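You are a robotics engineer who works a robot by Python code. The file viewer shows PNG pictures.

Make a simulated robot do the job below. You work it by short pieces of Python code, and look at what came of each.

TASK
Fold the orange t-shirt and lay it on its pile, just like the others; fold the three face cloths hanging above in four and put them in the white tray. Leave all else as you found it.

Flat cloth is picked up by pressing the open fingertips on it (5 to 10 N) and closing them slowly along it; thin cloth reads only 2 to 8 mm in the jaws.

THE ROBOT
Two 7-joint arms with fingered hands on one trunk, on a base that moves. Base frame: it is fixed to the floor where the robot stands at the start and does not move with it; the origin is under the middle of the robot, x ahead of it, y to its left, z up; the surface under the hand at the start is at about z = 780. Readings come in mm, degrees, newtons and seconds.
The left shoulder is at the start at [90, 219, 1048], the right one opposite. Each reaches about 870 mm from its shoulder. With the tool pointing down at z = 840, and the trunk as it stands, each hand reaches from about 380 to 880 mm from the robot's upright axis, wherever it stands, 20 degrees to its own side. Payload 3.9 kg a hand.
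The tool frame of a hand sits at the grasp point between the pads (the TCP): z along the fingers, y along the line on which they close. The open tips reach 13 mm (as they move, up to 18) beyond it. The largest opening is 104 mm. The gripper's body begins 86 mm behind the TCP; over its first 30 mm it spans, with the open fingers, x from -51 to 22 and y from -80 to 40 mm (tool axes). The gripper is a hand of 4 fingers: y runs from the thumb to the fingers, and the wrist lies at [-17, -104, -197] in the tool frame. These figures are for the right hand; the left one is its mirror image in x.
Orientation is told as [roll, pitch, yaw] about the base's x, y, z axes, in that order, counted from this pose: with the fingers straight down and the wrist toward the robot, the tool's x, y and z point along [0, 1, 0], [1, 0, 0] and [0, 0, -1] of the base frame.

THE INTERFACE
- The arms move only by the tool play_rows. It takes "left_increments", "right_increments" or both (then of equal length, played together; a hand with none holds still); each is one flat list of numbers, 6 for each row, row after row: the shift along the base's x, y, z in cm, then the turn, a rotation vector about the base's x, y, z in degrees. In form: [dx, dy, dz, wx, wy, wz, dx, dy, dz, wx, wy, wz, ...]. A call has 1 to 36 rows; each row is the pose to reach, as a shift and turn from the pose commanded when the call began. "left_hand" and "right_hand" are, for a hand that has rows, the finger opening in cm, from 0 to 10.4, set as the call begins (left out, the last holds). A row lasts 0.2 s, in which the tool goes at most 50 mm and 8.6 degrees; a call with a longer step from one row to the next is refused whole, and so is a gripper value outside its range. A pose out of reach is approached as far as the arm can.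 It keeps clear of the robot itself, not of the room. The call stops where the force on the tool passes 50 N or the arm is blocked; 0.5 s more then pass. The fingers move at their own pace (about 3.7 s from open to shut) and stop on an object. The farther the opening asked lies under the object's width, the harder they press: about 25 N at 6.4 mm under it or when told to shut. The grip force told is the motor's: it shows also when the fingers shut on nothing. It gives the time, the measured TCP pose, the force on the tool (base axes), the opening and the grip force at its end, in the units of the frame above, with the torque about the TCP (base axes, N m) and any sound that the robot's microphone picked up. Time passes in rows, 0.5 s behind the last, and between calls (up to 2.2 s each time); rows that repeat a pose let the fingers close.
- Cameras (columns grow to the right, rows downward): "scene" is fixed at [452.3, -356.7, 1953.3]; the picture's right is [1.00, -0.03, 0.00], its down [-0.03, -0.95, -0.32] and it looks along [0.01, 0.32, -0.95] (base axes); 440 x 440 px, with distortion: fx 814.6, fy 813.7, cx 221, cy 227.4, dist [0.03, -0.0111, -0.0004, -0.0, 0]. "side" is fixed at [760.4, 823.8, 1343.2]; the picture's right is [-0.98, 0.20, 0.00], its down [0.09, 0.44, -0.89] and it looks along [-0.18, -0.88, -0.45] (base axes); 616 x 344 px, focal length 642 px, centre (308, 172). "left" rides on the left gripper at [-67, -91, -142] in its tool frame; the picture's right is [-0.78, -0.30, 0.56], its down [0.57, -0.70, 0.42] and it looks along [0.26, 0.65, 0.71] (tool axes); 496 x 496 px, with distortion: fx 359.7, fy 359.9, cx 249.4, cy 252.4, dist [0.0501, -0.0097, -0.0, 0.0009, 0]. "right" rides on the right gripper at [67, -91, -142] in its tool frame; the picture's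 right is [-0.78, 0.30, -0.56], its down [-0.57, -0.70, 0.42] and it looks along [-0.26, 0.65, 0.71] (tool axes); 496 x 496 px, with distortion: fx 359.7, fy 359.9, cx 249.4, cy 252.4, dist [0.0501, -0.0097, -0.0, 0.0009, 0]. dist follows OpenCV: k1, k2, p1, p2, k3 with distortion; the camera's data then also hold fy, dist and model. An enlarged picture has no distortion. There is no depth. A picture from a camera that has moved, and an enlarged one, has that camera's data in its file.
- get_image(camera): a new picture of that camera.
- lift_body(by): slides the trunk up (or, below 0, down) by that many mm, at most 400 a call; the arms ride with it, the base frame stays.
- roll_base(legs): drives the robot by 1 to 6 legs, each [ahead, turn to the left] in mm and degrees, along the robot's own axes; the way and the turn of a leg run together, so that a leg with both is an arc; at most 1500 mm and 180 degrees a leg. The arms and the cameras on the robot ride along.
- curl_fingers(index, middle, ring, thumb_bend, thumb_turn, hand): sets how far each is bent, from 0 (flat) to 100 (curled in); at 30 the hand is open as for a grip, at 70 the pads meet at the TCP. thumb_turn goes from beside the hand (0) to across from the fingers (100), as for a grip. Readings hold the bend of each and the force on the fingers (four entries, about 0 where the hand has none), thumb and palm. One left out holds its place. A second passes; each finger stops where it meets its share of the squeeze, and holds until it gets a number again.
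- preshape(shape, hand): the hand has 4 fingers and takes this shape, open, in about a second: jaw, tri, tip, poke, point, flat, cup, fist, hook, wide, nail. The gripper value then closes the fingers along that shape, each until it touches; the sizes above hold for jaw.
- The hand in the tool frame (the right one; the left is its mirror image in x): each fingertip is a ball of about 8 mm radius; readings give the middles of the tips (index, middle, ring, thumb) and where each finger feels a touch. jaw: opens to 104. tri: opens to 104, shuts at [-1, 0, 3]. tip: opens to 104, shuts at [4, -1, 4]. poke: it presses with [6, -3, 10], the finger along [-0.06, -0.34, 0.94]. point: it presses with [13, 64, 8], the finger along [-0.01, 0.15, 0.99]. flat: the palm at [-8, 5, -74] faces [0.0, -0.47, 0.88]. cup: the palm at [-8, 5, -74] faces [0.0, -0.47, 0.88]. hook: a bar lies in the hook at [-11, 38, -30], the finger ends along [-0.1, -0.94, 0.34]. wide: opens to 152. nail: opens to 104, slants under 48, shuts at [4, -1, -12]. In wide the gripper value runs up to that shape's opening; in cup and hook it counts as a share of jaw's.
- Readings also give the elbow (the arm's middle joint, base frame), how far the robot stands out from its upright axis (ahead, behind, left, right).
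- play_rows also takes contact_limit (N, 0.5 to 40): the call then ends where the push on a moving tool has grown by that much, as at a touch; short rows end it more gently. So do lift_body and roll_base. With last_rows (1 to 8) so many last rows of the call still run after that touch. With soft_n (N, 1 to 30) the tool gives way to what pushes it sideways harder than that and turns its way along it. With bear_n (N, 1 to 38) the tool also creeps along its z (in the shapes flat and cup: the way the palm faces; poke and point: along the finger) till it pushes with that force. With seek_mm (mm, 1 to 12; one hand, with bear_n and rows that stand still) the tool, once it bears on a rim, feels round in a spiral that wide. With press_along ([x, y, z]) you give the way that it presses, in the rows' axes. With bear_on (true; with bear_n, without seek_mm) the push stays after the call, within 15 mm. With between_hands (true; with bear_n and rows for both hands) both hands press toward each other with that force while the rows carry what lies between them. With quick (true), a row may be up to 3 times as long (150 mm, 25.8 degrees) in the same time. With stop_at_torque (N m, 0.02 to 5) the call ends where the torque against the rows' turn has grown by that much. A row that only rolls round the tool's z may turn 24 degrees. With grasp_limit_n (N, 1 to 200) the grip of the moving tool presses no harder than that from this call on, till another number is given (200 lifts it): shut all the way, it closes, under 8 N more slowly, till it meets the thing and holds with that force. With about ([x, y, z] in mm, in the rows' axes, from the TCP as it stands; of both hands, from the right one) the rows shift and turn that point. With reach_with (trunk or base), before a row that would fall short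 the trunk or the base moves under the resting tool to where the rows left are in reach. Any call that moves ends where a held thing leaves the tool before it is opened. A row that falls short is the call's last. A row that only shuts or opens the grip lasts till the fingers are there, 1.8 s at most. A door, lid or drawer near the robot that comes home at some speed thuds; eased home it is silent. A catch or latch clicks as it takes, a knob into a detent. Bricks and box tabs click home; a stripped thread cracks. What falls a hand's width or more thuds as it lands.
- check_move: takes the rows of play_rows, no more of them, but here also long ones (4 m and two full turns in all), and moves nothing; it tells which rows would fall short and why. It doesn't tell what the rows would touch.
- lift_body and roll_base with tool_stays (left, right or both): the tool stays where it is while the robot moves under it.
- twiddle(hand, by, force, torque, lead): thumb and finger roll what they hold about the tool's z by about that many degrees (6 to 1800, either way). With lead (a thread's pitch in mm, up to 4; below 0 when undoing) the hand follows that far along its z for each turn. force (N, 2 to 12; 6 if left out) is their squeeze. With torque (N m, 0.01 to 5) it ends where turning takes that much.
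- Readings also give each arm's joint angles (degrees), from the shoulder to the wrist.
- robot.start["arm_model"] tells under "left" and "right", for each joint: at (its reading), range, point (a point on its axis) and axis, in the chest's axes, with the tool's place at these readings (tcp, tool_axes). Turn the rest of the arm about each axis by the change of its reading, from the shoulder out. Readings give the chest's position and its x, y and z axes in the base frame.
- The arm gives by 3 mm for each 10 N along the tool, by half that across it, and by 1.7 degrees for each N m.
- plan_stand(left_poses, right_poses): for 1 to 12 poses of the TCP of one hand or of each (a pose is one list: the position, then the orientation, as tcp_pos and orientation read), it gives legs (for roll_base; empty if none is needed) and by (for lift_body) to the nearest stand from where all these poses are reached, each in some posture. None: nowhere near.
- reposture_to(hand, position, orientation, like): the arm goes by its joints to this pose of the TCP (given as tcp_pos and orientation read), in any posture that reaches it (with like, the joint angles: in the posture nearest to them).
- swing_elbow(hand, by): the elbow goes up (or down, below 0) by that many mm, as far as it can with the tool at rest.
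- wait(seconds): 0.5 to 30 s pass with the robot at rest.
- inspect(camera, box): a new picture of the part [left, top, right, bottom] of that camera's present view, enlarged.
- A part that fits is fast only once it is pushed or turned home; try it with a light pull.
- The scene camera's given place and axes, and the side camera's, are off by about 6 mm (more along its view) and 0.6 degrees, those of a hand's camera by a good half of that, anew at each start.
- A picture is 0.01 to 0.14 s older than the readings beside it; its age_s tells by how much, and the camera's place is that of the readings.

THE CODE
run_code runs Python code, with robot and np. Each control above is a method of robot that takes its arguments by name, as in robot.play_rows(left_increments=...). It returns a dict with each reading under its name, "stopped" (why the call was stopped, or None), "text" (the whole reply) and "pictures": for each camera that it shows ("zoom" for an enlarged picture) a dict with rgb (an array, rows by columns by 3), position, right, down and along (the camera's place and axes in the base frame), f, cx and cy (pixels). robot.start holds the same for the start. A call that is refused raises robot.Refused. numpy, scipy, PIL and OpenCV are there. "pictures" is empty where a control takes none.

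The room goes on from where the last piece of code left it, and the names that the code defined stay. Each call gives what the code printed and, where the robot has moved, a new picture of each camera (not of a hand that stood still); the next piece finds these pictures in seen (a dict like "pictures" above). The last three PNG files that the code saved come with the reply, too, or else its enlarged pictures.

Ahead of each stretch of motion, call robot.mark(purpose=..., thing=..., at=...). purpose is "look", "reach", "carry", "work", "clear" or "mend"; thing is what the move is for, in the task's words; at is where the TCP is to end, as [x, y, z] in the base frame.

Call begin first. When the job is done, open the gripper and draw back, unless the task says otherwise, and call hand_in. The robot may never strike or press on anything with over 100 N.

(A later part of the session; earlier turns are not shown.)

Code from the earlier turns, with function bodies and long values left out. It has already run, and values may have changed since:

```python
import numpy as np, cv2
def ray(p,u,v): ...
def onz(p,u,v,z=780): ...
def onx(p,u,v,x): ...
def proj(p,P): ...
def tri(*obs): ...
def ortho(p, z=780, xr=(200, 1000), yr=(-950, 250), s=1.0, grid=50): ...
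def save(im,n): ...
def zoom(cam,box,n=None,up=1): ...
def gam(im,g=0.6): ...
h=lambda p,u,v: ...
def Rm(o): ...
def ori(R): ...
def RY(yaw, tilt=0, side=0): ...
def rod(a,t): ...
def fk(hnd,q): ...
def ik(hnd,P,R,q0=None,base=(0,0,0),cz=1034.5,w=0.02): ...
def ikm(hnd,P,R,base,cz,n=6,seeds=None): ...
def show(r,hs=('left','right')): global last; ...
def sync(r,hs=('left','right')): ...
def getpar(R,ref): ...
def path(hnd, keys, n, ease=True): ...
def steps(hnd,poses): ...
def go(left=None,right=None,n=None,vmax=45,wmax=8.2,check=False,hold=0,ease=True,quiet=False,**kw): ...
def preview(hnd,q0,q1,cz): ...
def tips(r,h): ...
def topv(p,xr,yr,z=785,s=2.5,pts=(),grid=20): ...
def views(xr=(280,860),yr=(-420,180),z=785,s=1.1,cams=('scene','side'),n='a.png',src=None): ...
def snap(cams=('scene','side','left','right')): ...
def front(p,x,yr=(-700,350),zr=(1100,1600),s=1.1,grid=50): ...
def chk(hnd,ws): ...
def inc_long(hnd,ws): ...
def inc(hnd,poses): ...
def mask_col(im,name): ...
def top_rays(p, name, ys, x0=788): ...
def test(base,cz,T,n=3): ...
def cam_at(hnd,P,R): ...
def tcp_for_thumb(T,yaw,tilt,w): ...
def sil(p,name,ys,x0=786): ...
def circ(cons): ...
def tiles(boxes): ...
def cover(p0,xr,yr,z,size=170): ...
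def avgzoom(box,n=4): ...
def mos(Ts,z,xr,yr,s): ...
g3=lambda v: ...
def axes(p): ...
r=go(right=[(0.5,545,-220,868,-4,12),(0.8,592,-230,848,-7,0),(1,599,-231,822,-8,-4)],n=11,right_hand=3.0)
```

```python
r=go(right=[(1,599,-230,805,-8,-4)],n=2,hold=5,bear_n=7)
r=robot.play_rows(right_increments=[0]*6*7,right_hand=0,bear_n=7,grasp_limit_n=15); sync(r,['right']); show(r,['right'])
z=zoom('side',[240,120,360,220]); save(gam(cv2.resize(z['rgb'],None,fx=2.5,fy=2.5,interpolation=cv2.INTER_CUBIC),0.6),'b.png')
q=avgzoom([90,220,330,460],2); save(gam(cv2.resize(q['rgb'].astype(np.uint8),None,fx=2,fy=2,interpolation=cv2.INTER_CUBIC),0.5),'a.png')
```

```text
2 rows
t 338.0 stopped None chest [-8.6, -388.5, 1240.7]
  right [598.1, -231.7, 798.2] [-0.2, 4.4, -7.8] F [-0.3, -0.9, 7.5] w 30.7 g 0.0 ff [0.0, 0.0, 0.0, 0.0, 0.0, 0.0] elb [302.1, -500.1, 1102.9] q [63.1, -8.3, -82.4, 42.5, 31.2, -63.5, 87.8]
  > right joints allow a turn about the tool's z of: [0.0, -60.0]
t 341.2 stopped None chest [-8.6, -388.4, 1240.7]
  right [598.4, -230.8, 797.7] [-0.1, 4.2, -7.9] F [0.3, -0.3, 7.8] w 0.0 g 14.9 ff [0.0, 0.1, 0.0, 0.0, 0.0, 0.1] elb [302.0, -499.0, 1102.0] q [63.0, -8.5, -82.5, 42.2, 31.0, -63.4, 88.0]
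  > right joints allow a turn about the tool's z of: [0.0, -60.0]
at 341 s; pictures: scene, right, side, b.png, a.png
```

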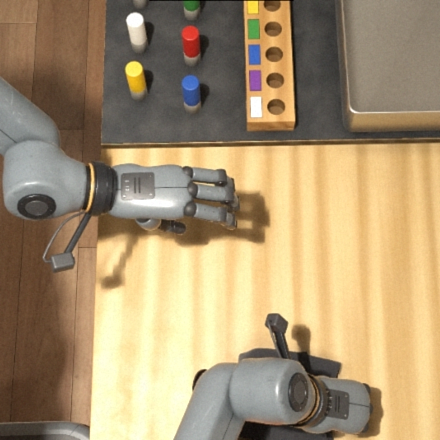

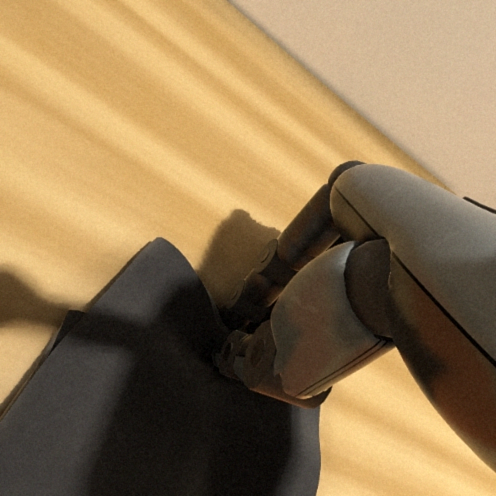

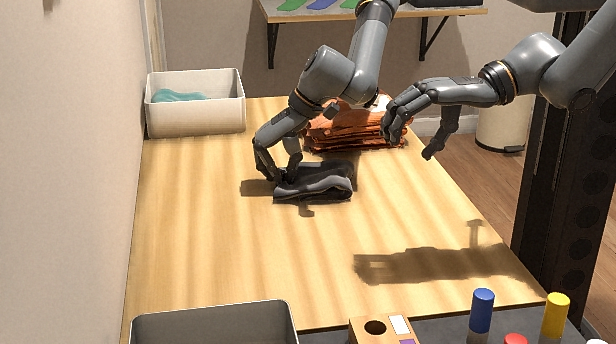

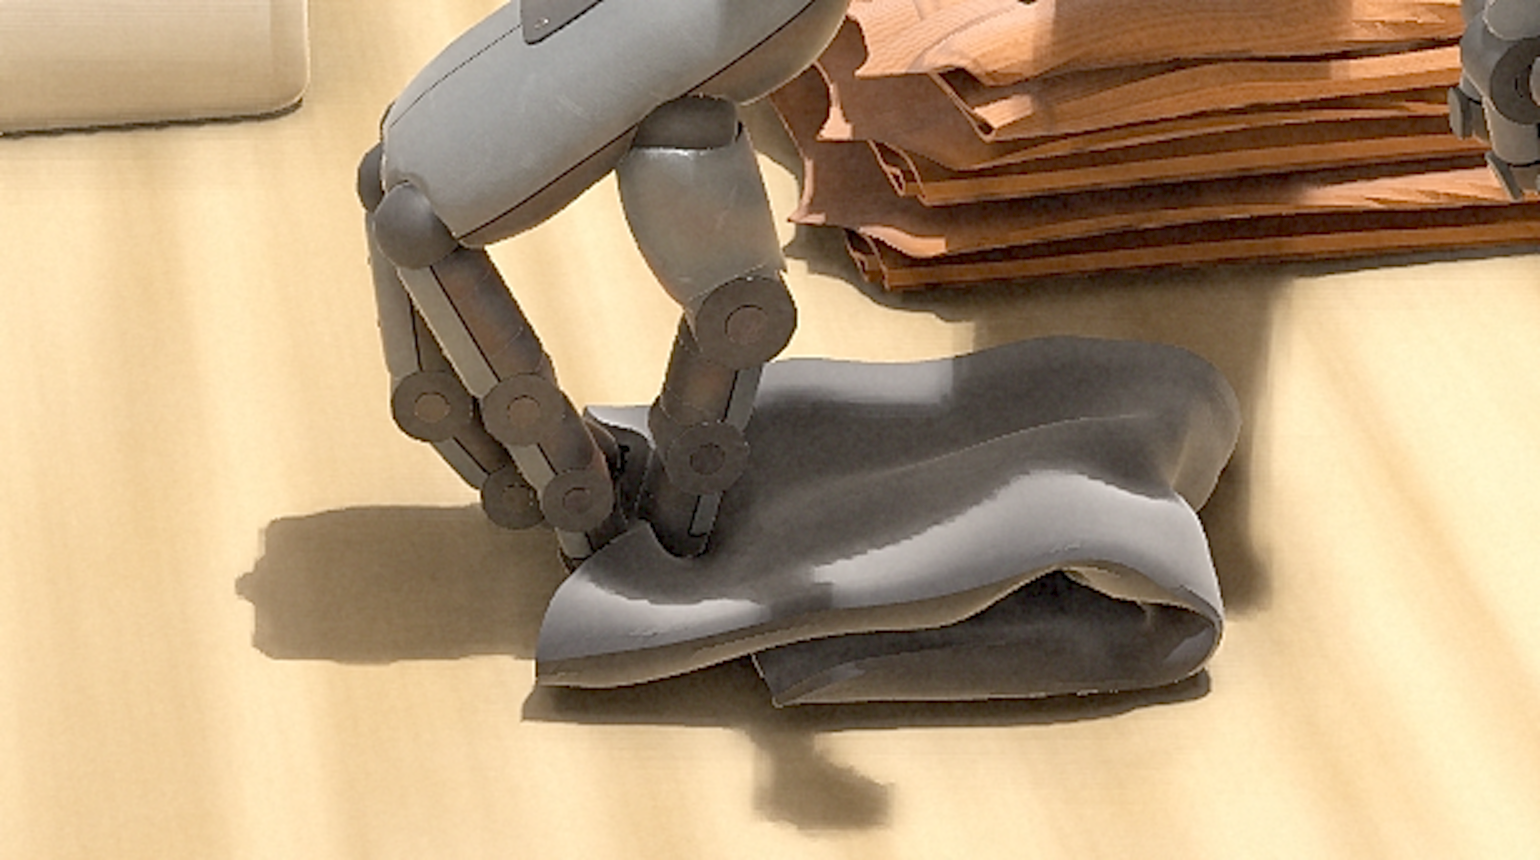

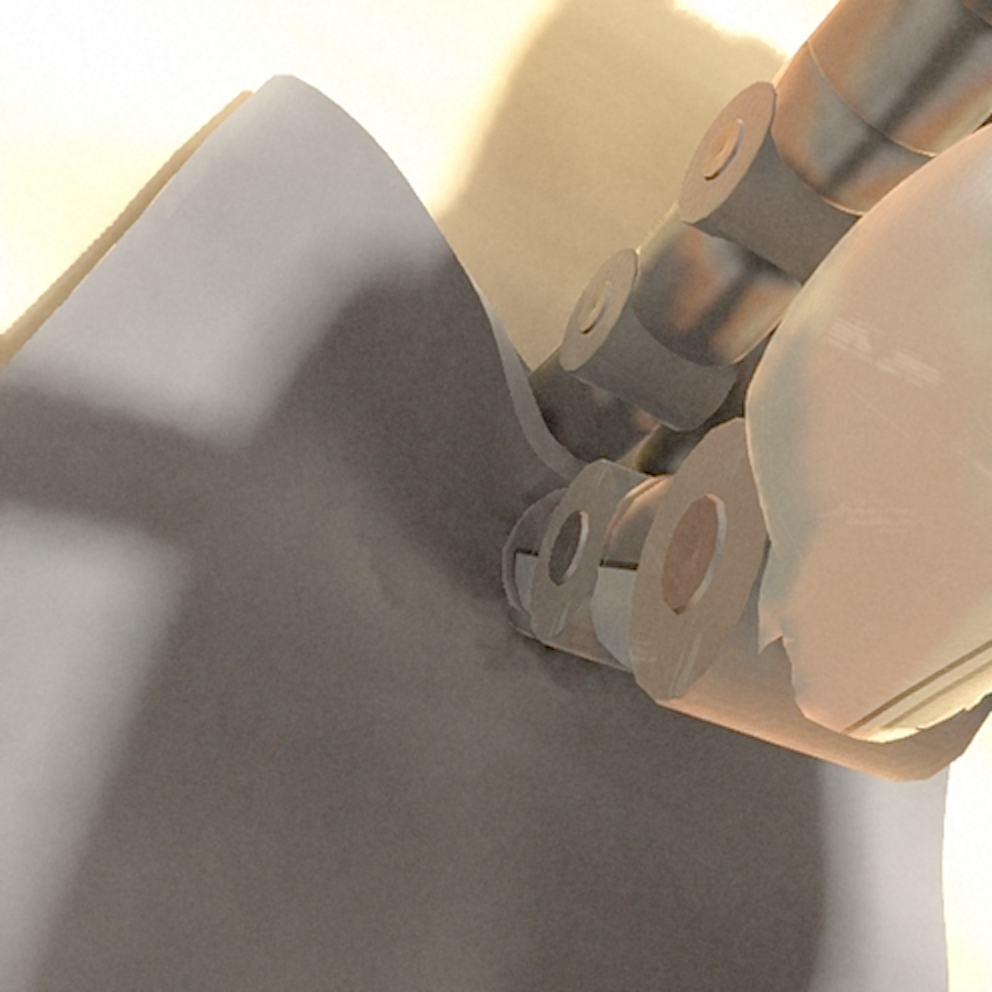

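```python
r=go(right=[(0.4,592,-230,832,-8,0),(1,555,-226,908,-6,8)],n=9)
z=zoom('side',[240,100,380,220]); save(gam(cv2.resize(z['rgb'],None,fx=2.5,fy=2.5,interpolation=cv2.INTER_CUBIC),0.55),'b.png')
```

```text
9 rows
t 343.5 stopped None chest [-7.9, -388.3, 1239.4]
  right [555.3, -227.4, 906.1] [0.0, -7.9, -6.0] F [0.4, -0.9, 0.1] w 0.0 g 14.3 ff [0.0, 0.0, 0.0, 0.0, 0.0, 0.0] elb [344.1, -567.1, 1141.0] q [70.4, 7.9, -87.6, 80.9, 25.0, -82.7, 103.8]
  > right joints allow a turn about the tool's z of: [40.0, -80.0]
at 343 s; pictures: scene, right, side, b.png
```

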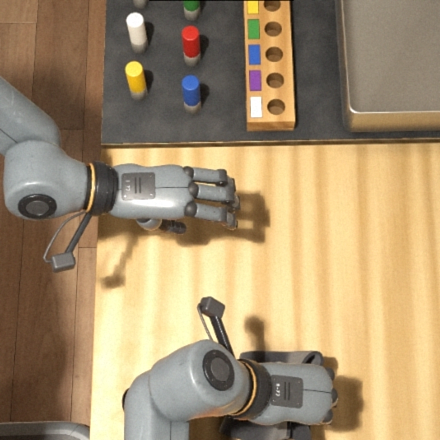

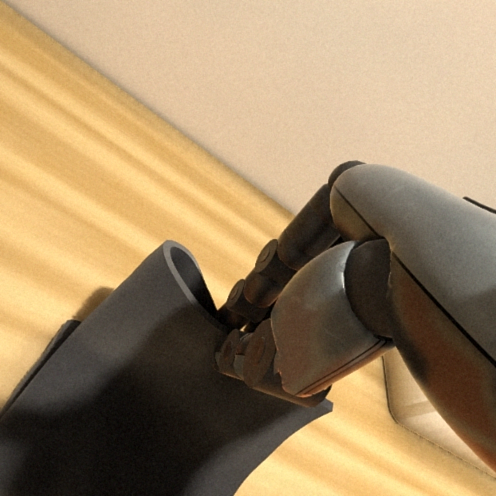

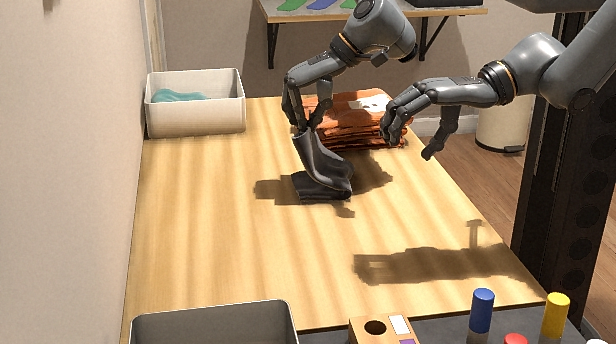

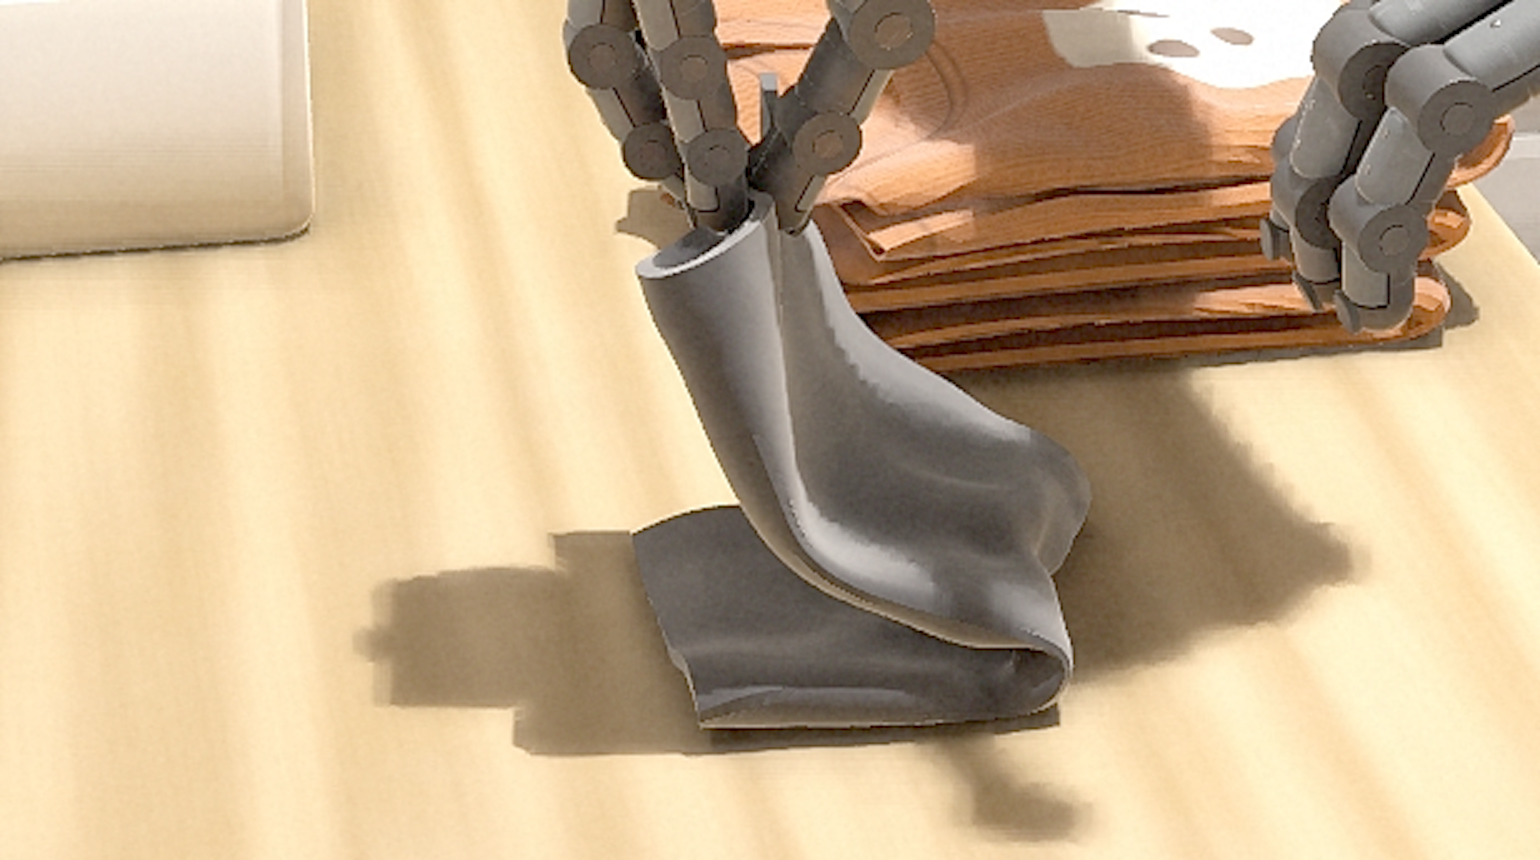

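```python
r=go(right=[(0.45,540,-226,985,-4,12),(1,580,-260,1068,-1,16)],n=11,hold=2)
ps=[zoom('side',[200,10,370,200]) for _ in range(3)]
z=dict(ps[0]); z['rgb']=np.mean([p['rgb'].astype(np.float32) for p in ps],0).astype(np.uint8)
save(gam(cv2.resize(z['rgb'],None,fx=3,fy=3,interpolation=cv2.INTER_CUBIC),0.55),'b.png')
L_=snap(('left',))['left']; save(gam(cv2.resize(L_['rgb'],None,fx=2,fy=2,interpolation=cv2.INTER_CUBIC),0.6),'a.png')
```

```text
11 rows
t 346.3 stopped None chest [-7.8, -388.2, 1240.8]
  right [580.6, -260.9, 1065.8] [0.2, -16.0, -1.4] F [0.2, -0.7, 0.0] w 0.0 g 15.2 ff [0.0, 0.1, 0.0, 0.0, 0.0, 0.0] elb [365.0, -618.9, 1204.1] q [78.3, 21.2, -77.0, 98.3, 26.4, -89.6, 94.5]
  > right joints allow a turn about the tool's z of: [90.0, -160.0]
at 348 s; pictures: scene, right, side, b.png, a.png
```

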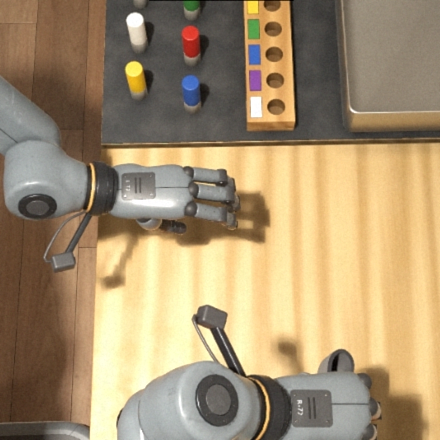

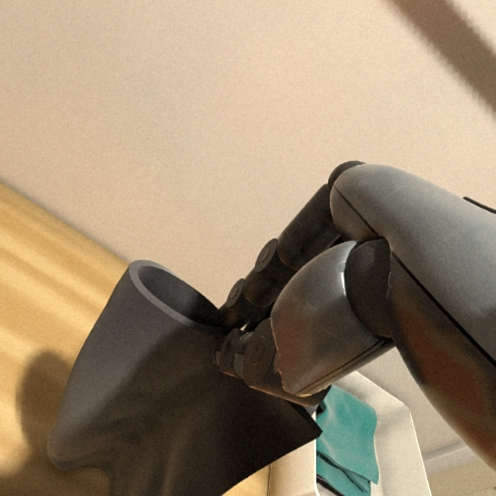

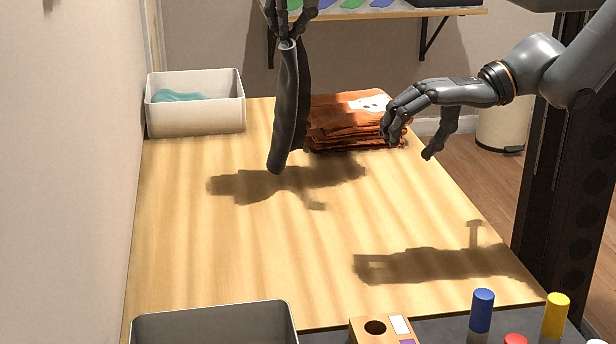

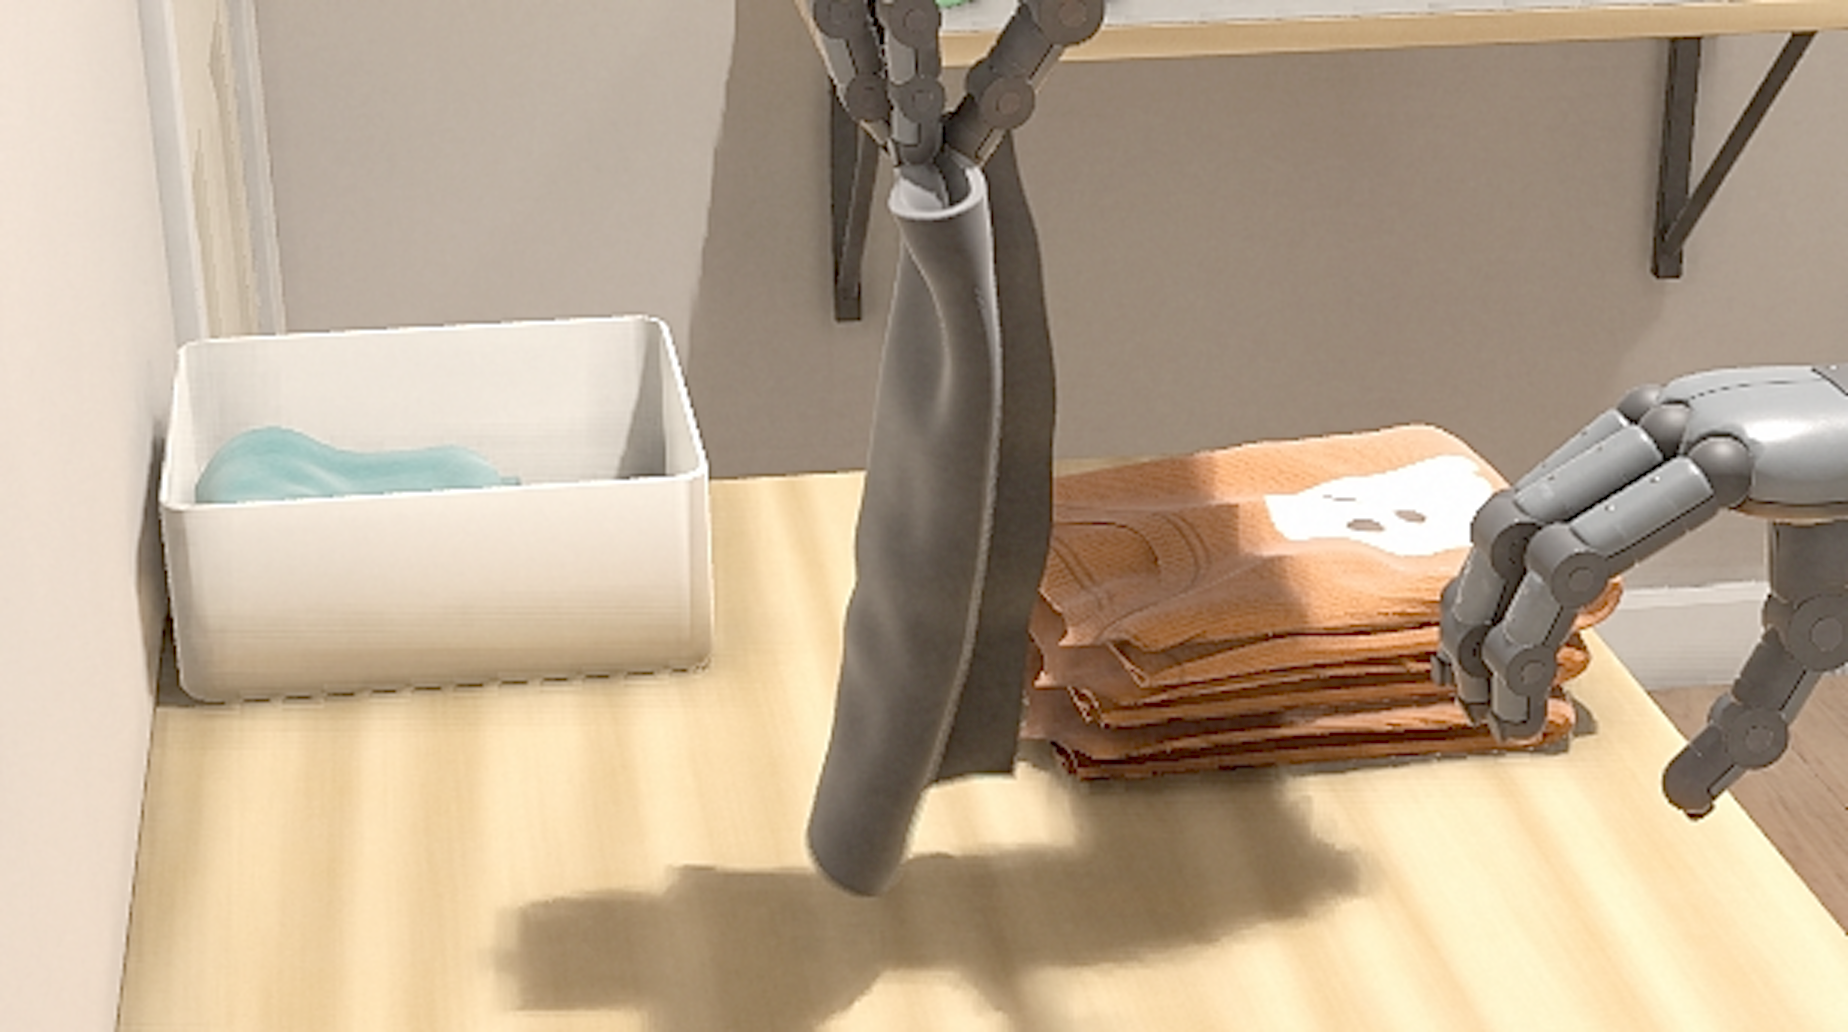

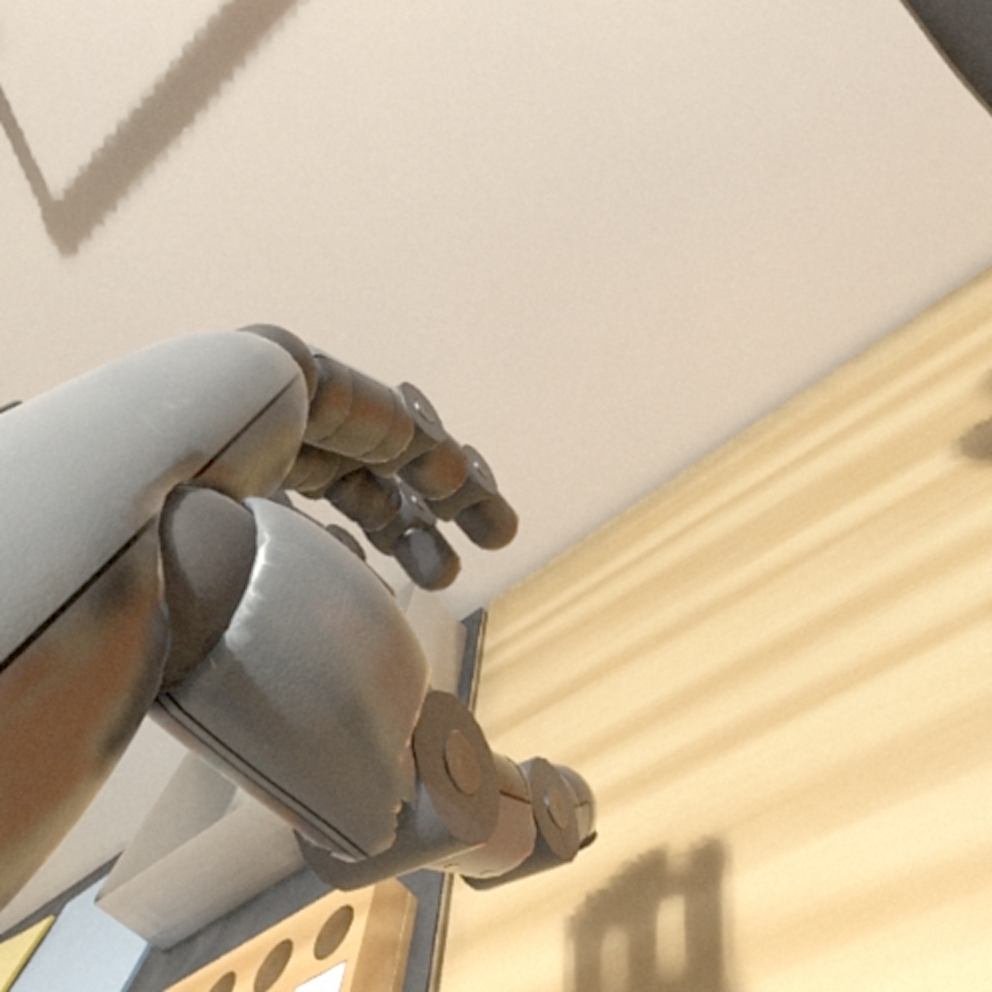

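```python
z=zoom('side',[200,10,370,200]); save(gam(cv2.resize(z['rgb'],None,fx=3,fy=3,interpolation=cv2.INTER_CUBIC),0.55),'b.png')
q=avgzoom([0,240,256,496],3); save(gam(cv2.resize(q['rgb'].astype(np.uint8),None,fx=2,fy=2,interpolation=cv2.INTER_CUBIC),0.5),'a.png')
q2=avgzoom([290,360,426,496],3); save(gam(cv2.resize(q2['rgb'].astype(np.uint8),None,fx=2,fy=2,interpolation=cv2.INTER_CUBIC),0.7),'c.png')
def ony(p,u,v,y):
    o,d=ray(p,u,v); return (o+d*(y-o[1])/d[1]).round(1)
for nme,u,v,y in (('tube top',935,215,-205),('tube bottom',865,892,-205),('free corner bottom',1013,772,-325)):
    print(nme,ony(z,u/3-1/3,v/3-1/3,y))
```

```text
tube top [ 582.9 -205.  1049.6]
tube bottom [ 610. -205.  821.]
free corner bottom [ 536.2 -325.   804. ]
at 351 s; pictures: b.png, a.png, c.png
```

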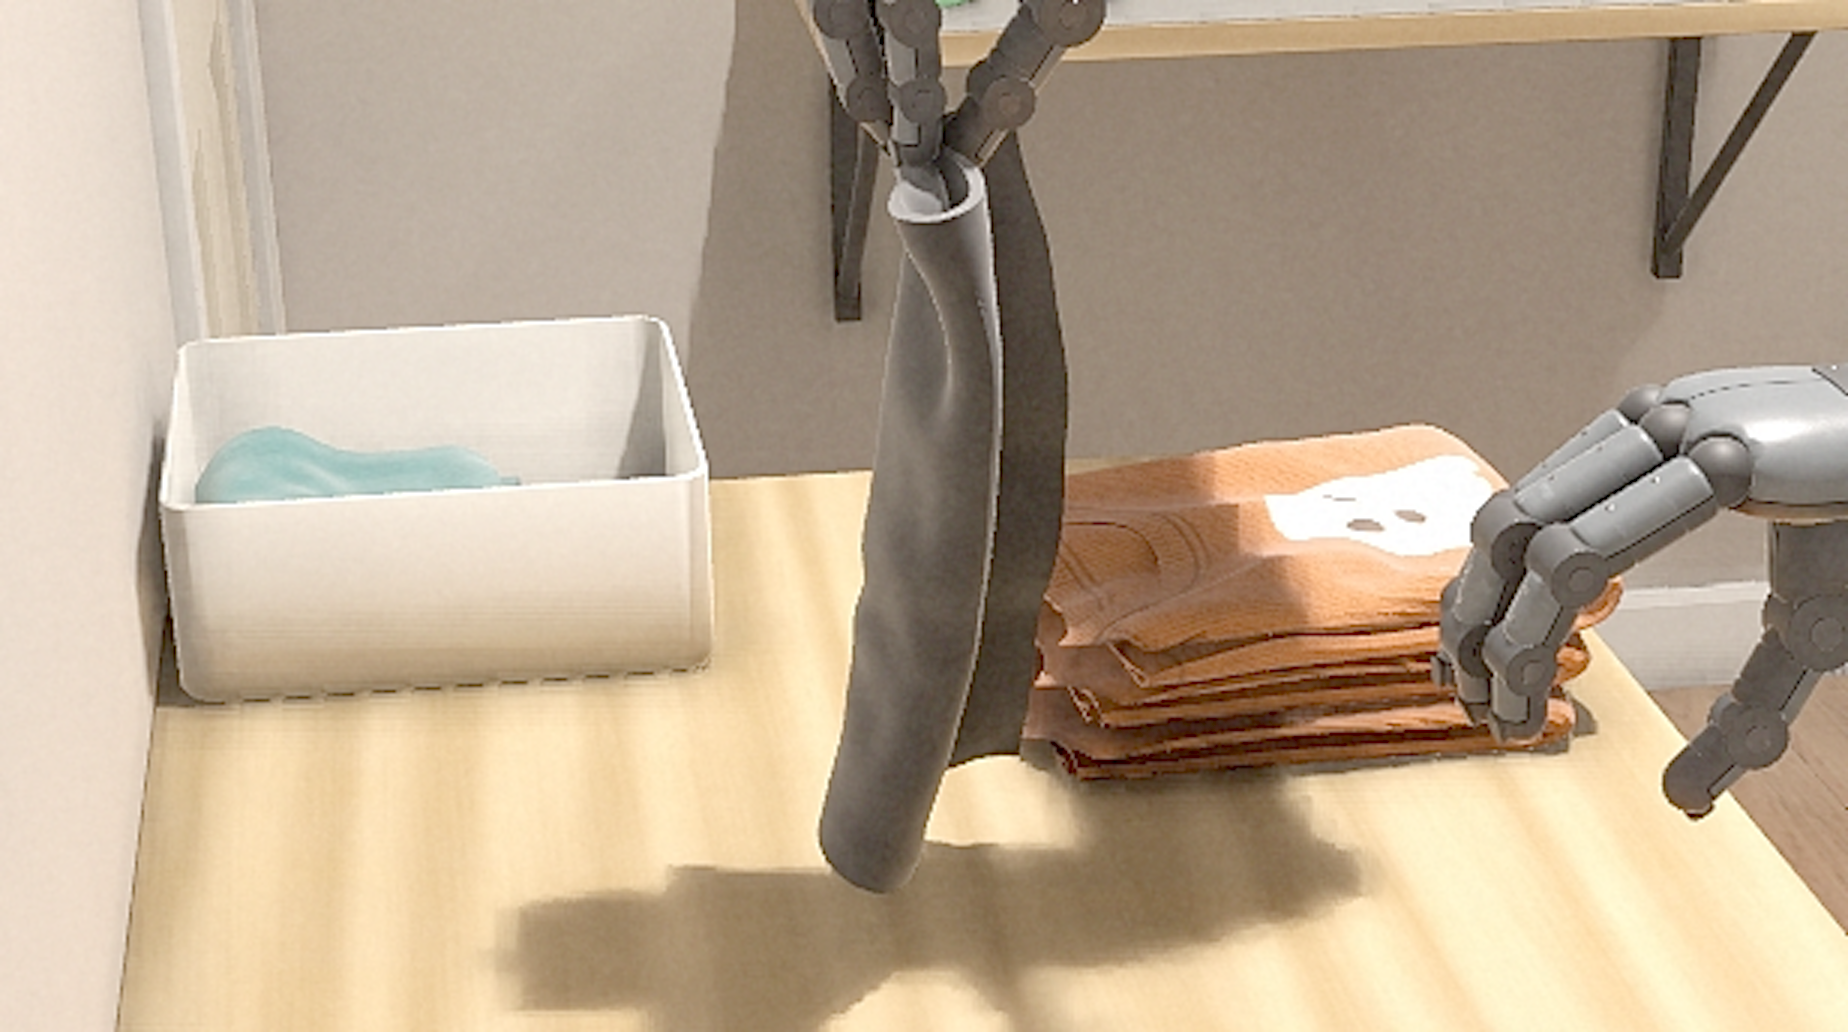

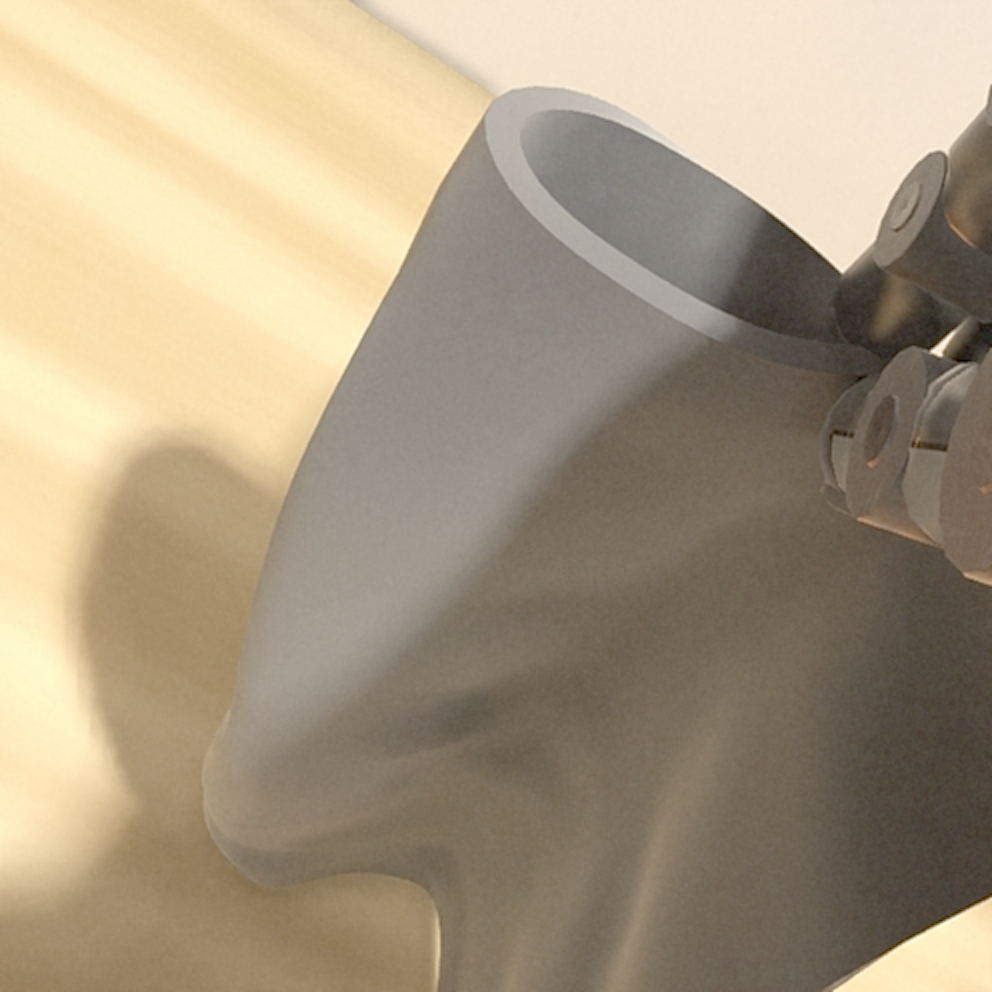

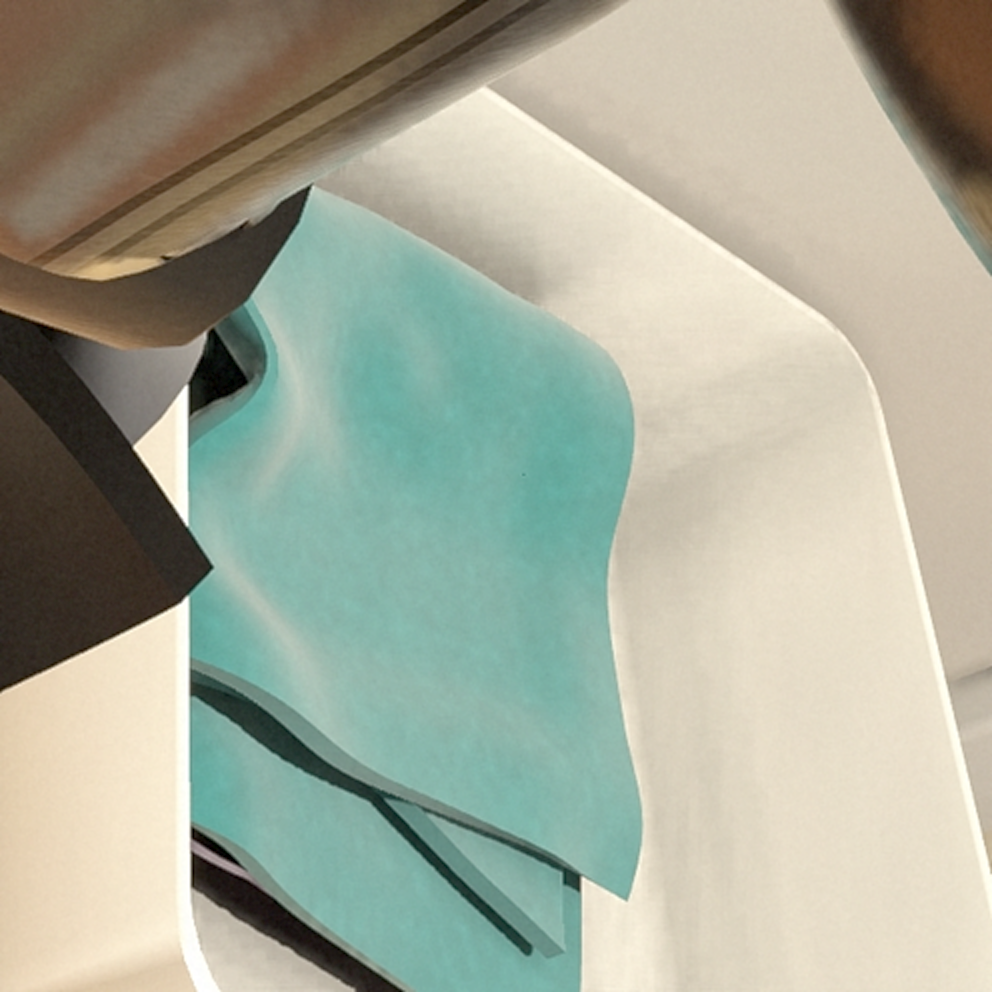

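```python
def avz(cam,box,n=3):
    ps=[zoom(cam,box) for _ in range(n)]; p=dict(ps[0]); p['rgb']=np.mean([q['rgb'].astype(np.float32) for q in ps],0).astype(np.uint8); return p
def upi(p,k,g): return gam(cv2.resize(p['rgb'],None,fx=k,fy=k,interpolation=cv2.INTER_CUBIC),g)
z1=avz('side',[240,10,342,67]); save(upi(z1,2.5,0.5),'b.png')
q=avz('right',[180,270,340,430]); save(upi(q,2,0.45),'a.png')
q=avz('scene',[300,330,410,440]); save(upi(q,2,0.5),'c.png')
```

```text
at 351 s; pictures: b.png, a.png, c.png
```

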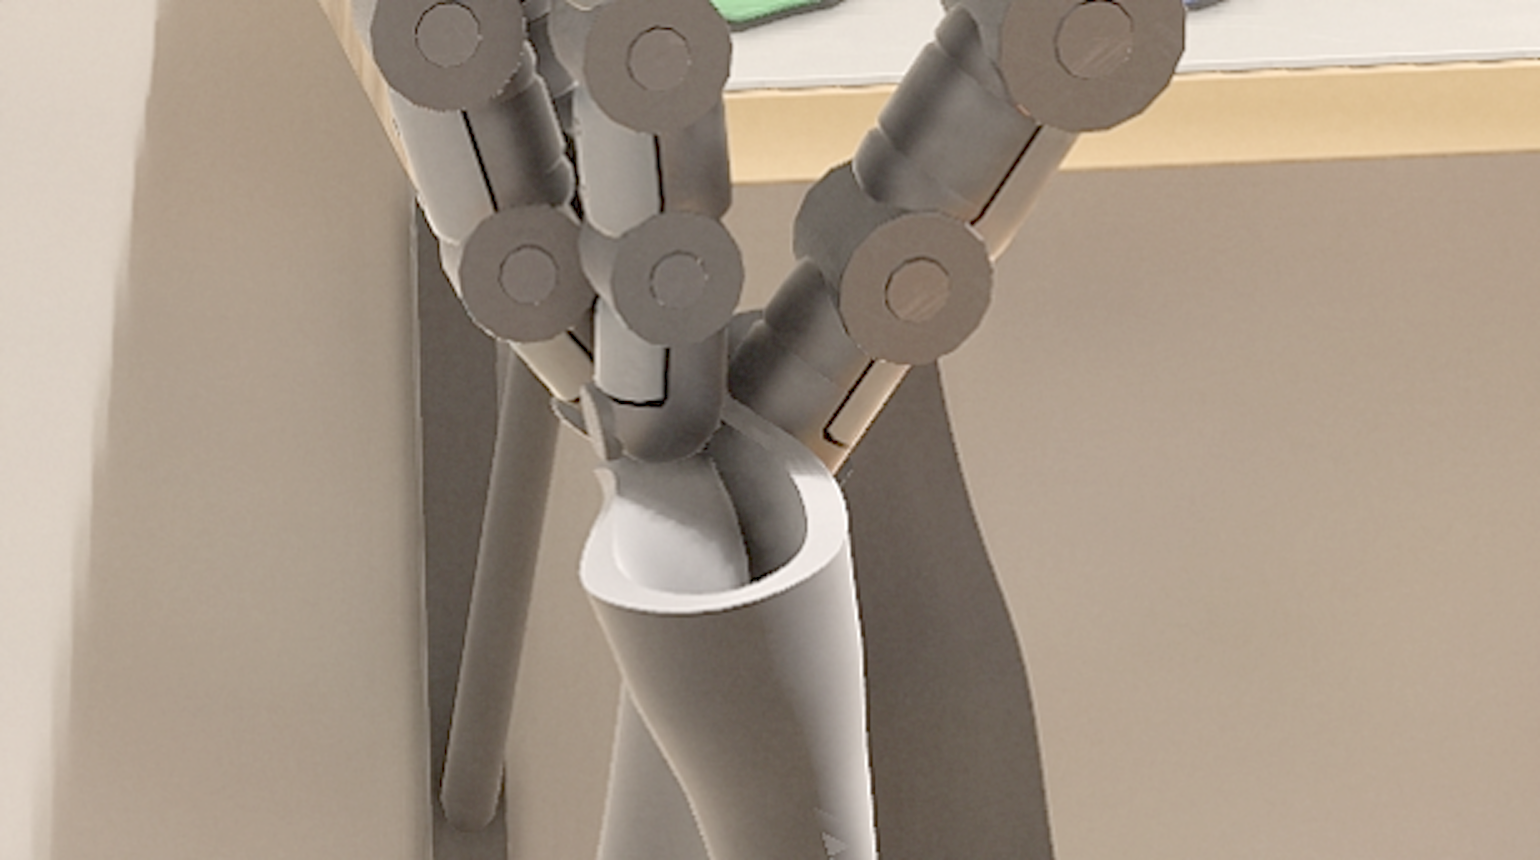

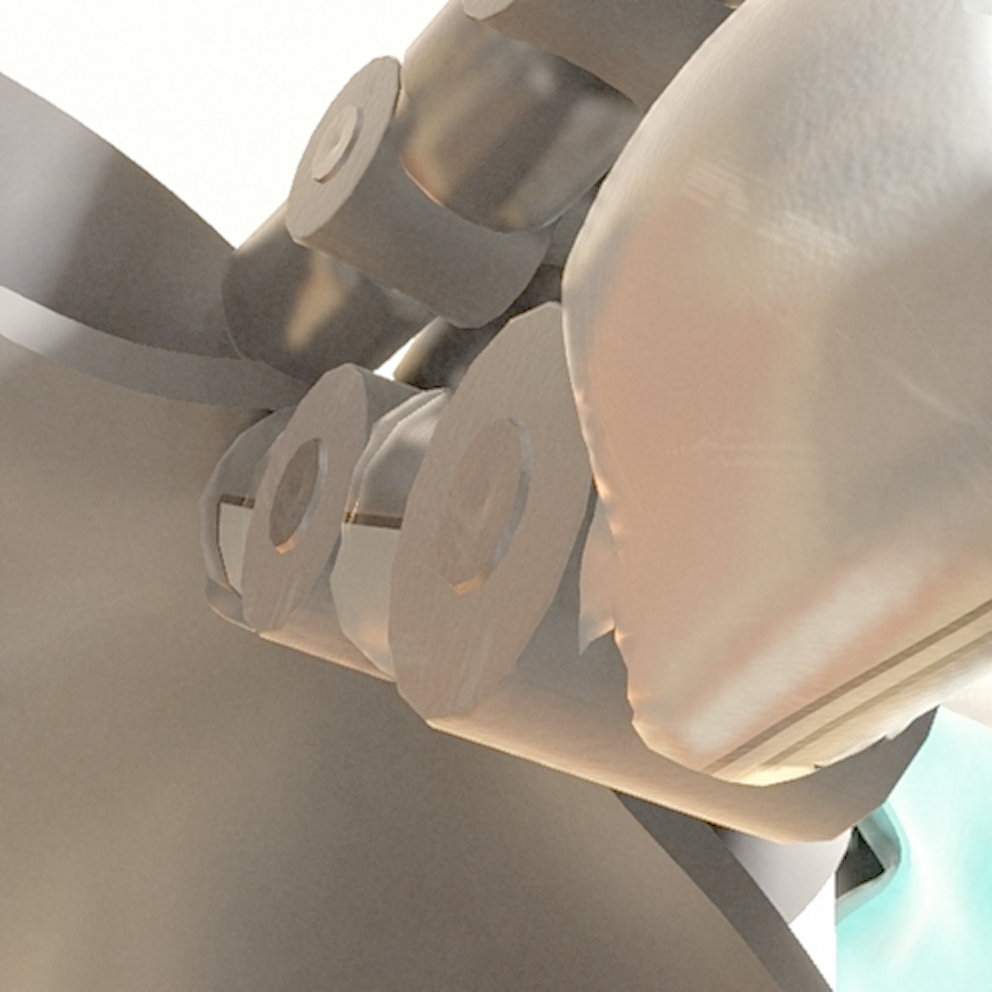

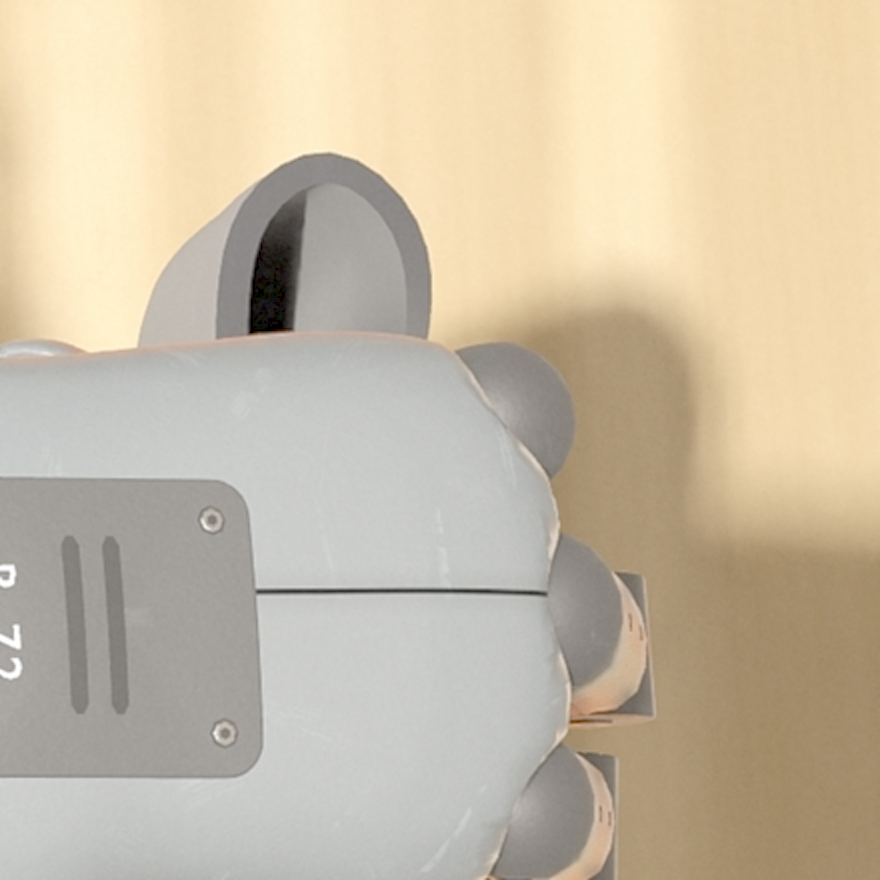

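```python
robot.mark(purpose='mend',thing='grey face cloth',at=[700,-589,866])
r=go(right=[(0.2,590,-380,1114,-1,14),(0.42,585,-545,1108,-1,12),(0.55,600,-588,1070,-1,12),(0.72,662,-589,1034,-1,12),(0.88,730,-589,1012,-1,12),(1,772,-589,1005,-1,12)],n=26,hold=1)
z=avz('side',[120,0,320,140]); save(upi(z,2.5,0.55),'b.png')
```

```text
26 rows
t 356.2 stopped None chest [-7.7, -388.3, 1240.1]
  right [772.3, -589.9, 1002.6] [0.2, -12.1, -1.0] F [0.0, -0.7, 0.5] w 0.0 g 14.9 ff [0.1, 0.0, 0.1, 0.1, 0.0, 0.0] elb [316.1, -764.1, 1190.1] q [64.3, 48.5, -68.0, 77.0, 38.9, -47.9, 59.6]
  > right joints allow a turn about the tool's z of: [80.0, -70.0]
at 356 s; pictures: scene, right, side, b.png
```

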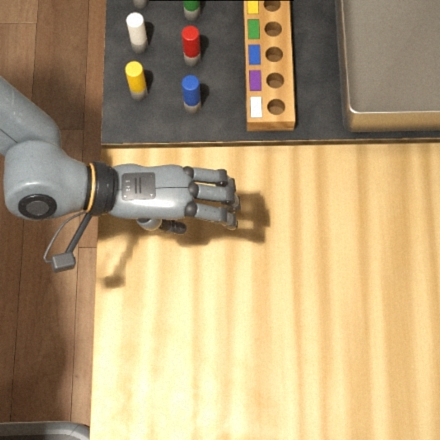

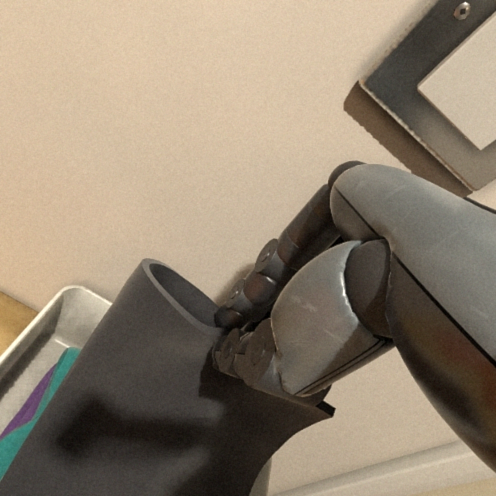

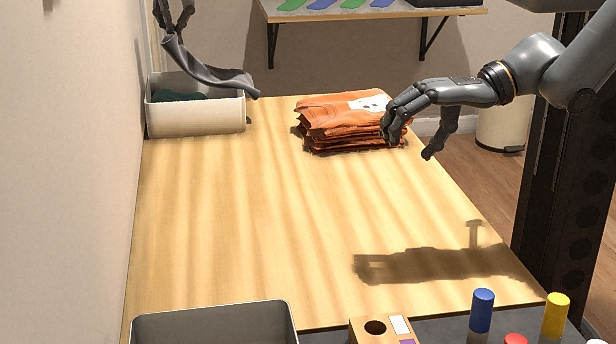

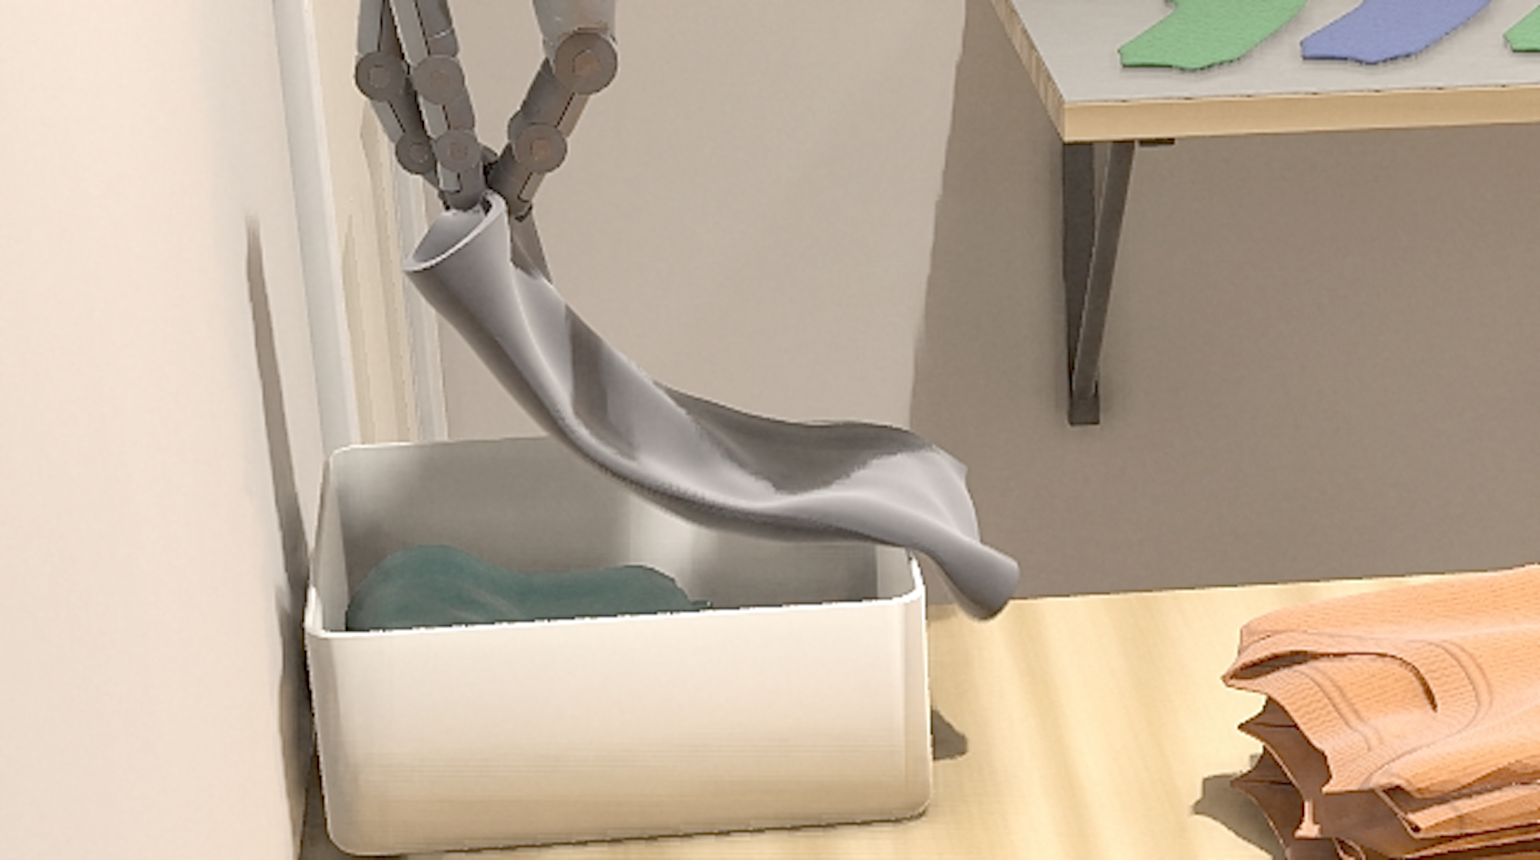

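```python
print('PIP',ony(z,355/2.5,75/2.5,-601),'tips',ony(z,490/2.5,190/2.5,-590),'foot',ony(z,1000/2.5,600/2.5,-533))
r=go(right=[(1,802,-589,1021,-1,24)],n=7,contact_limit=6)
z=avz('side',[120,0,320,140]); save(upi(z,2.5,0.55),'b.png')
```

```text
PIP [ 806.  -601.  1034.7] tips [ 763.5 -590.   994.8] foot [ 594.9 -533.   849.5]
7 rows
t 359.5 stopped None chest [-7.8, -388.3, 1240.1]
  right [801.5, -590.0, 1018.3] [0.0, -24.2, -1.0] F [0.2, -1.0, 0.1] w 0.0 g 14.9 ff [0.0, 0.0, 0.1, 0.0, 0.0, 0.1] elb [313.0, -759.2, 1170.0] q [60.5, 46.2, -65.6, 73.4, 20.1, -40.1, 69.7]
  > right joints allow a turn about the tool's z of: [80.0, -30.0]
at 360 s; pictures: scene, right, side, b.png
```

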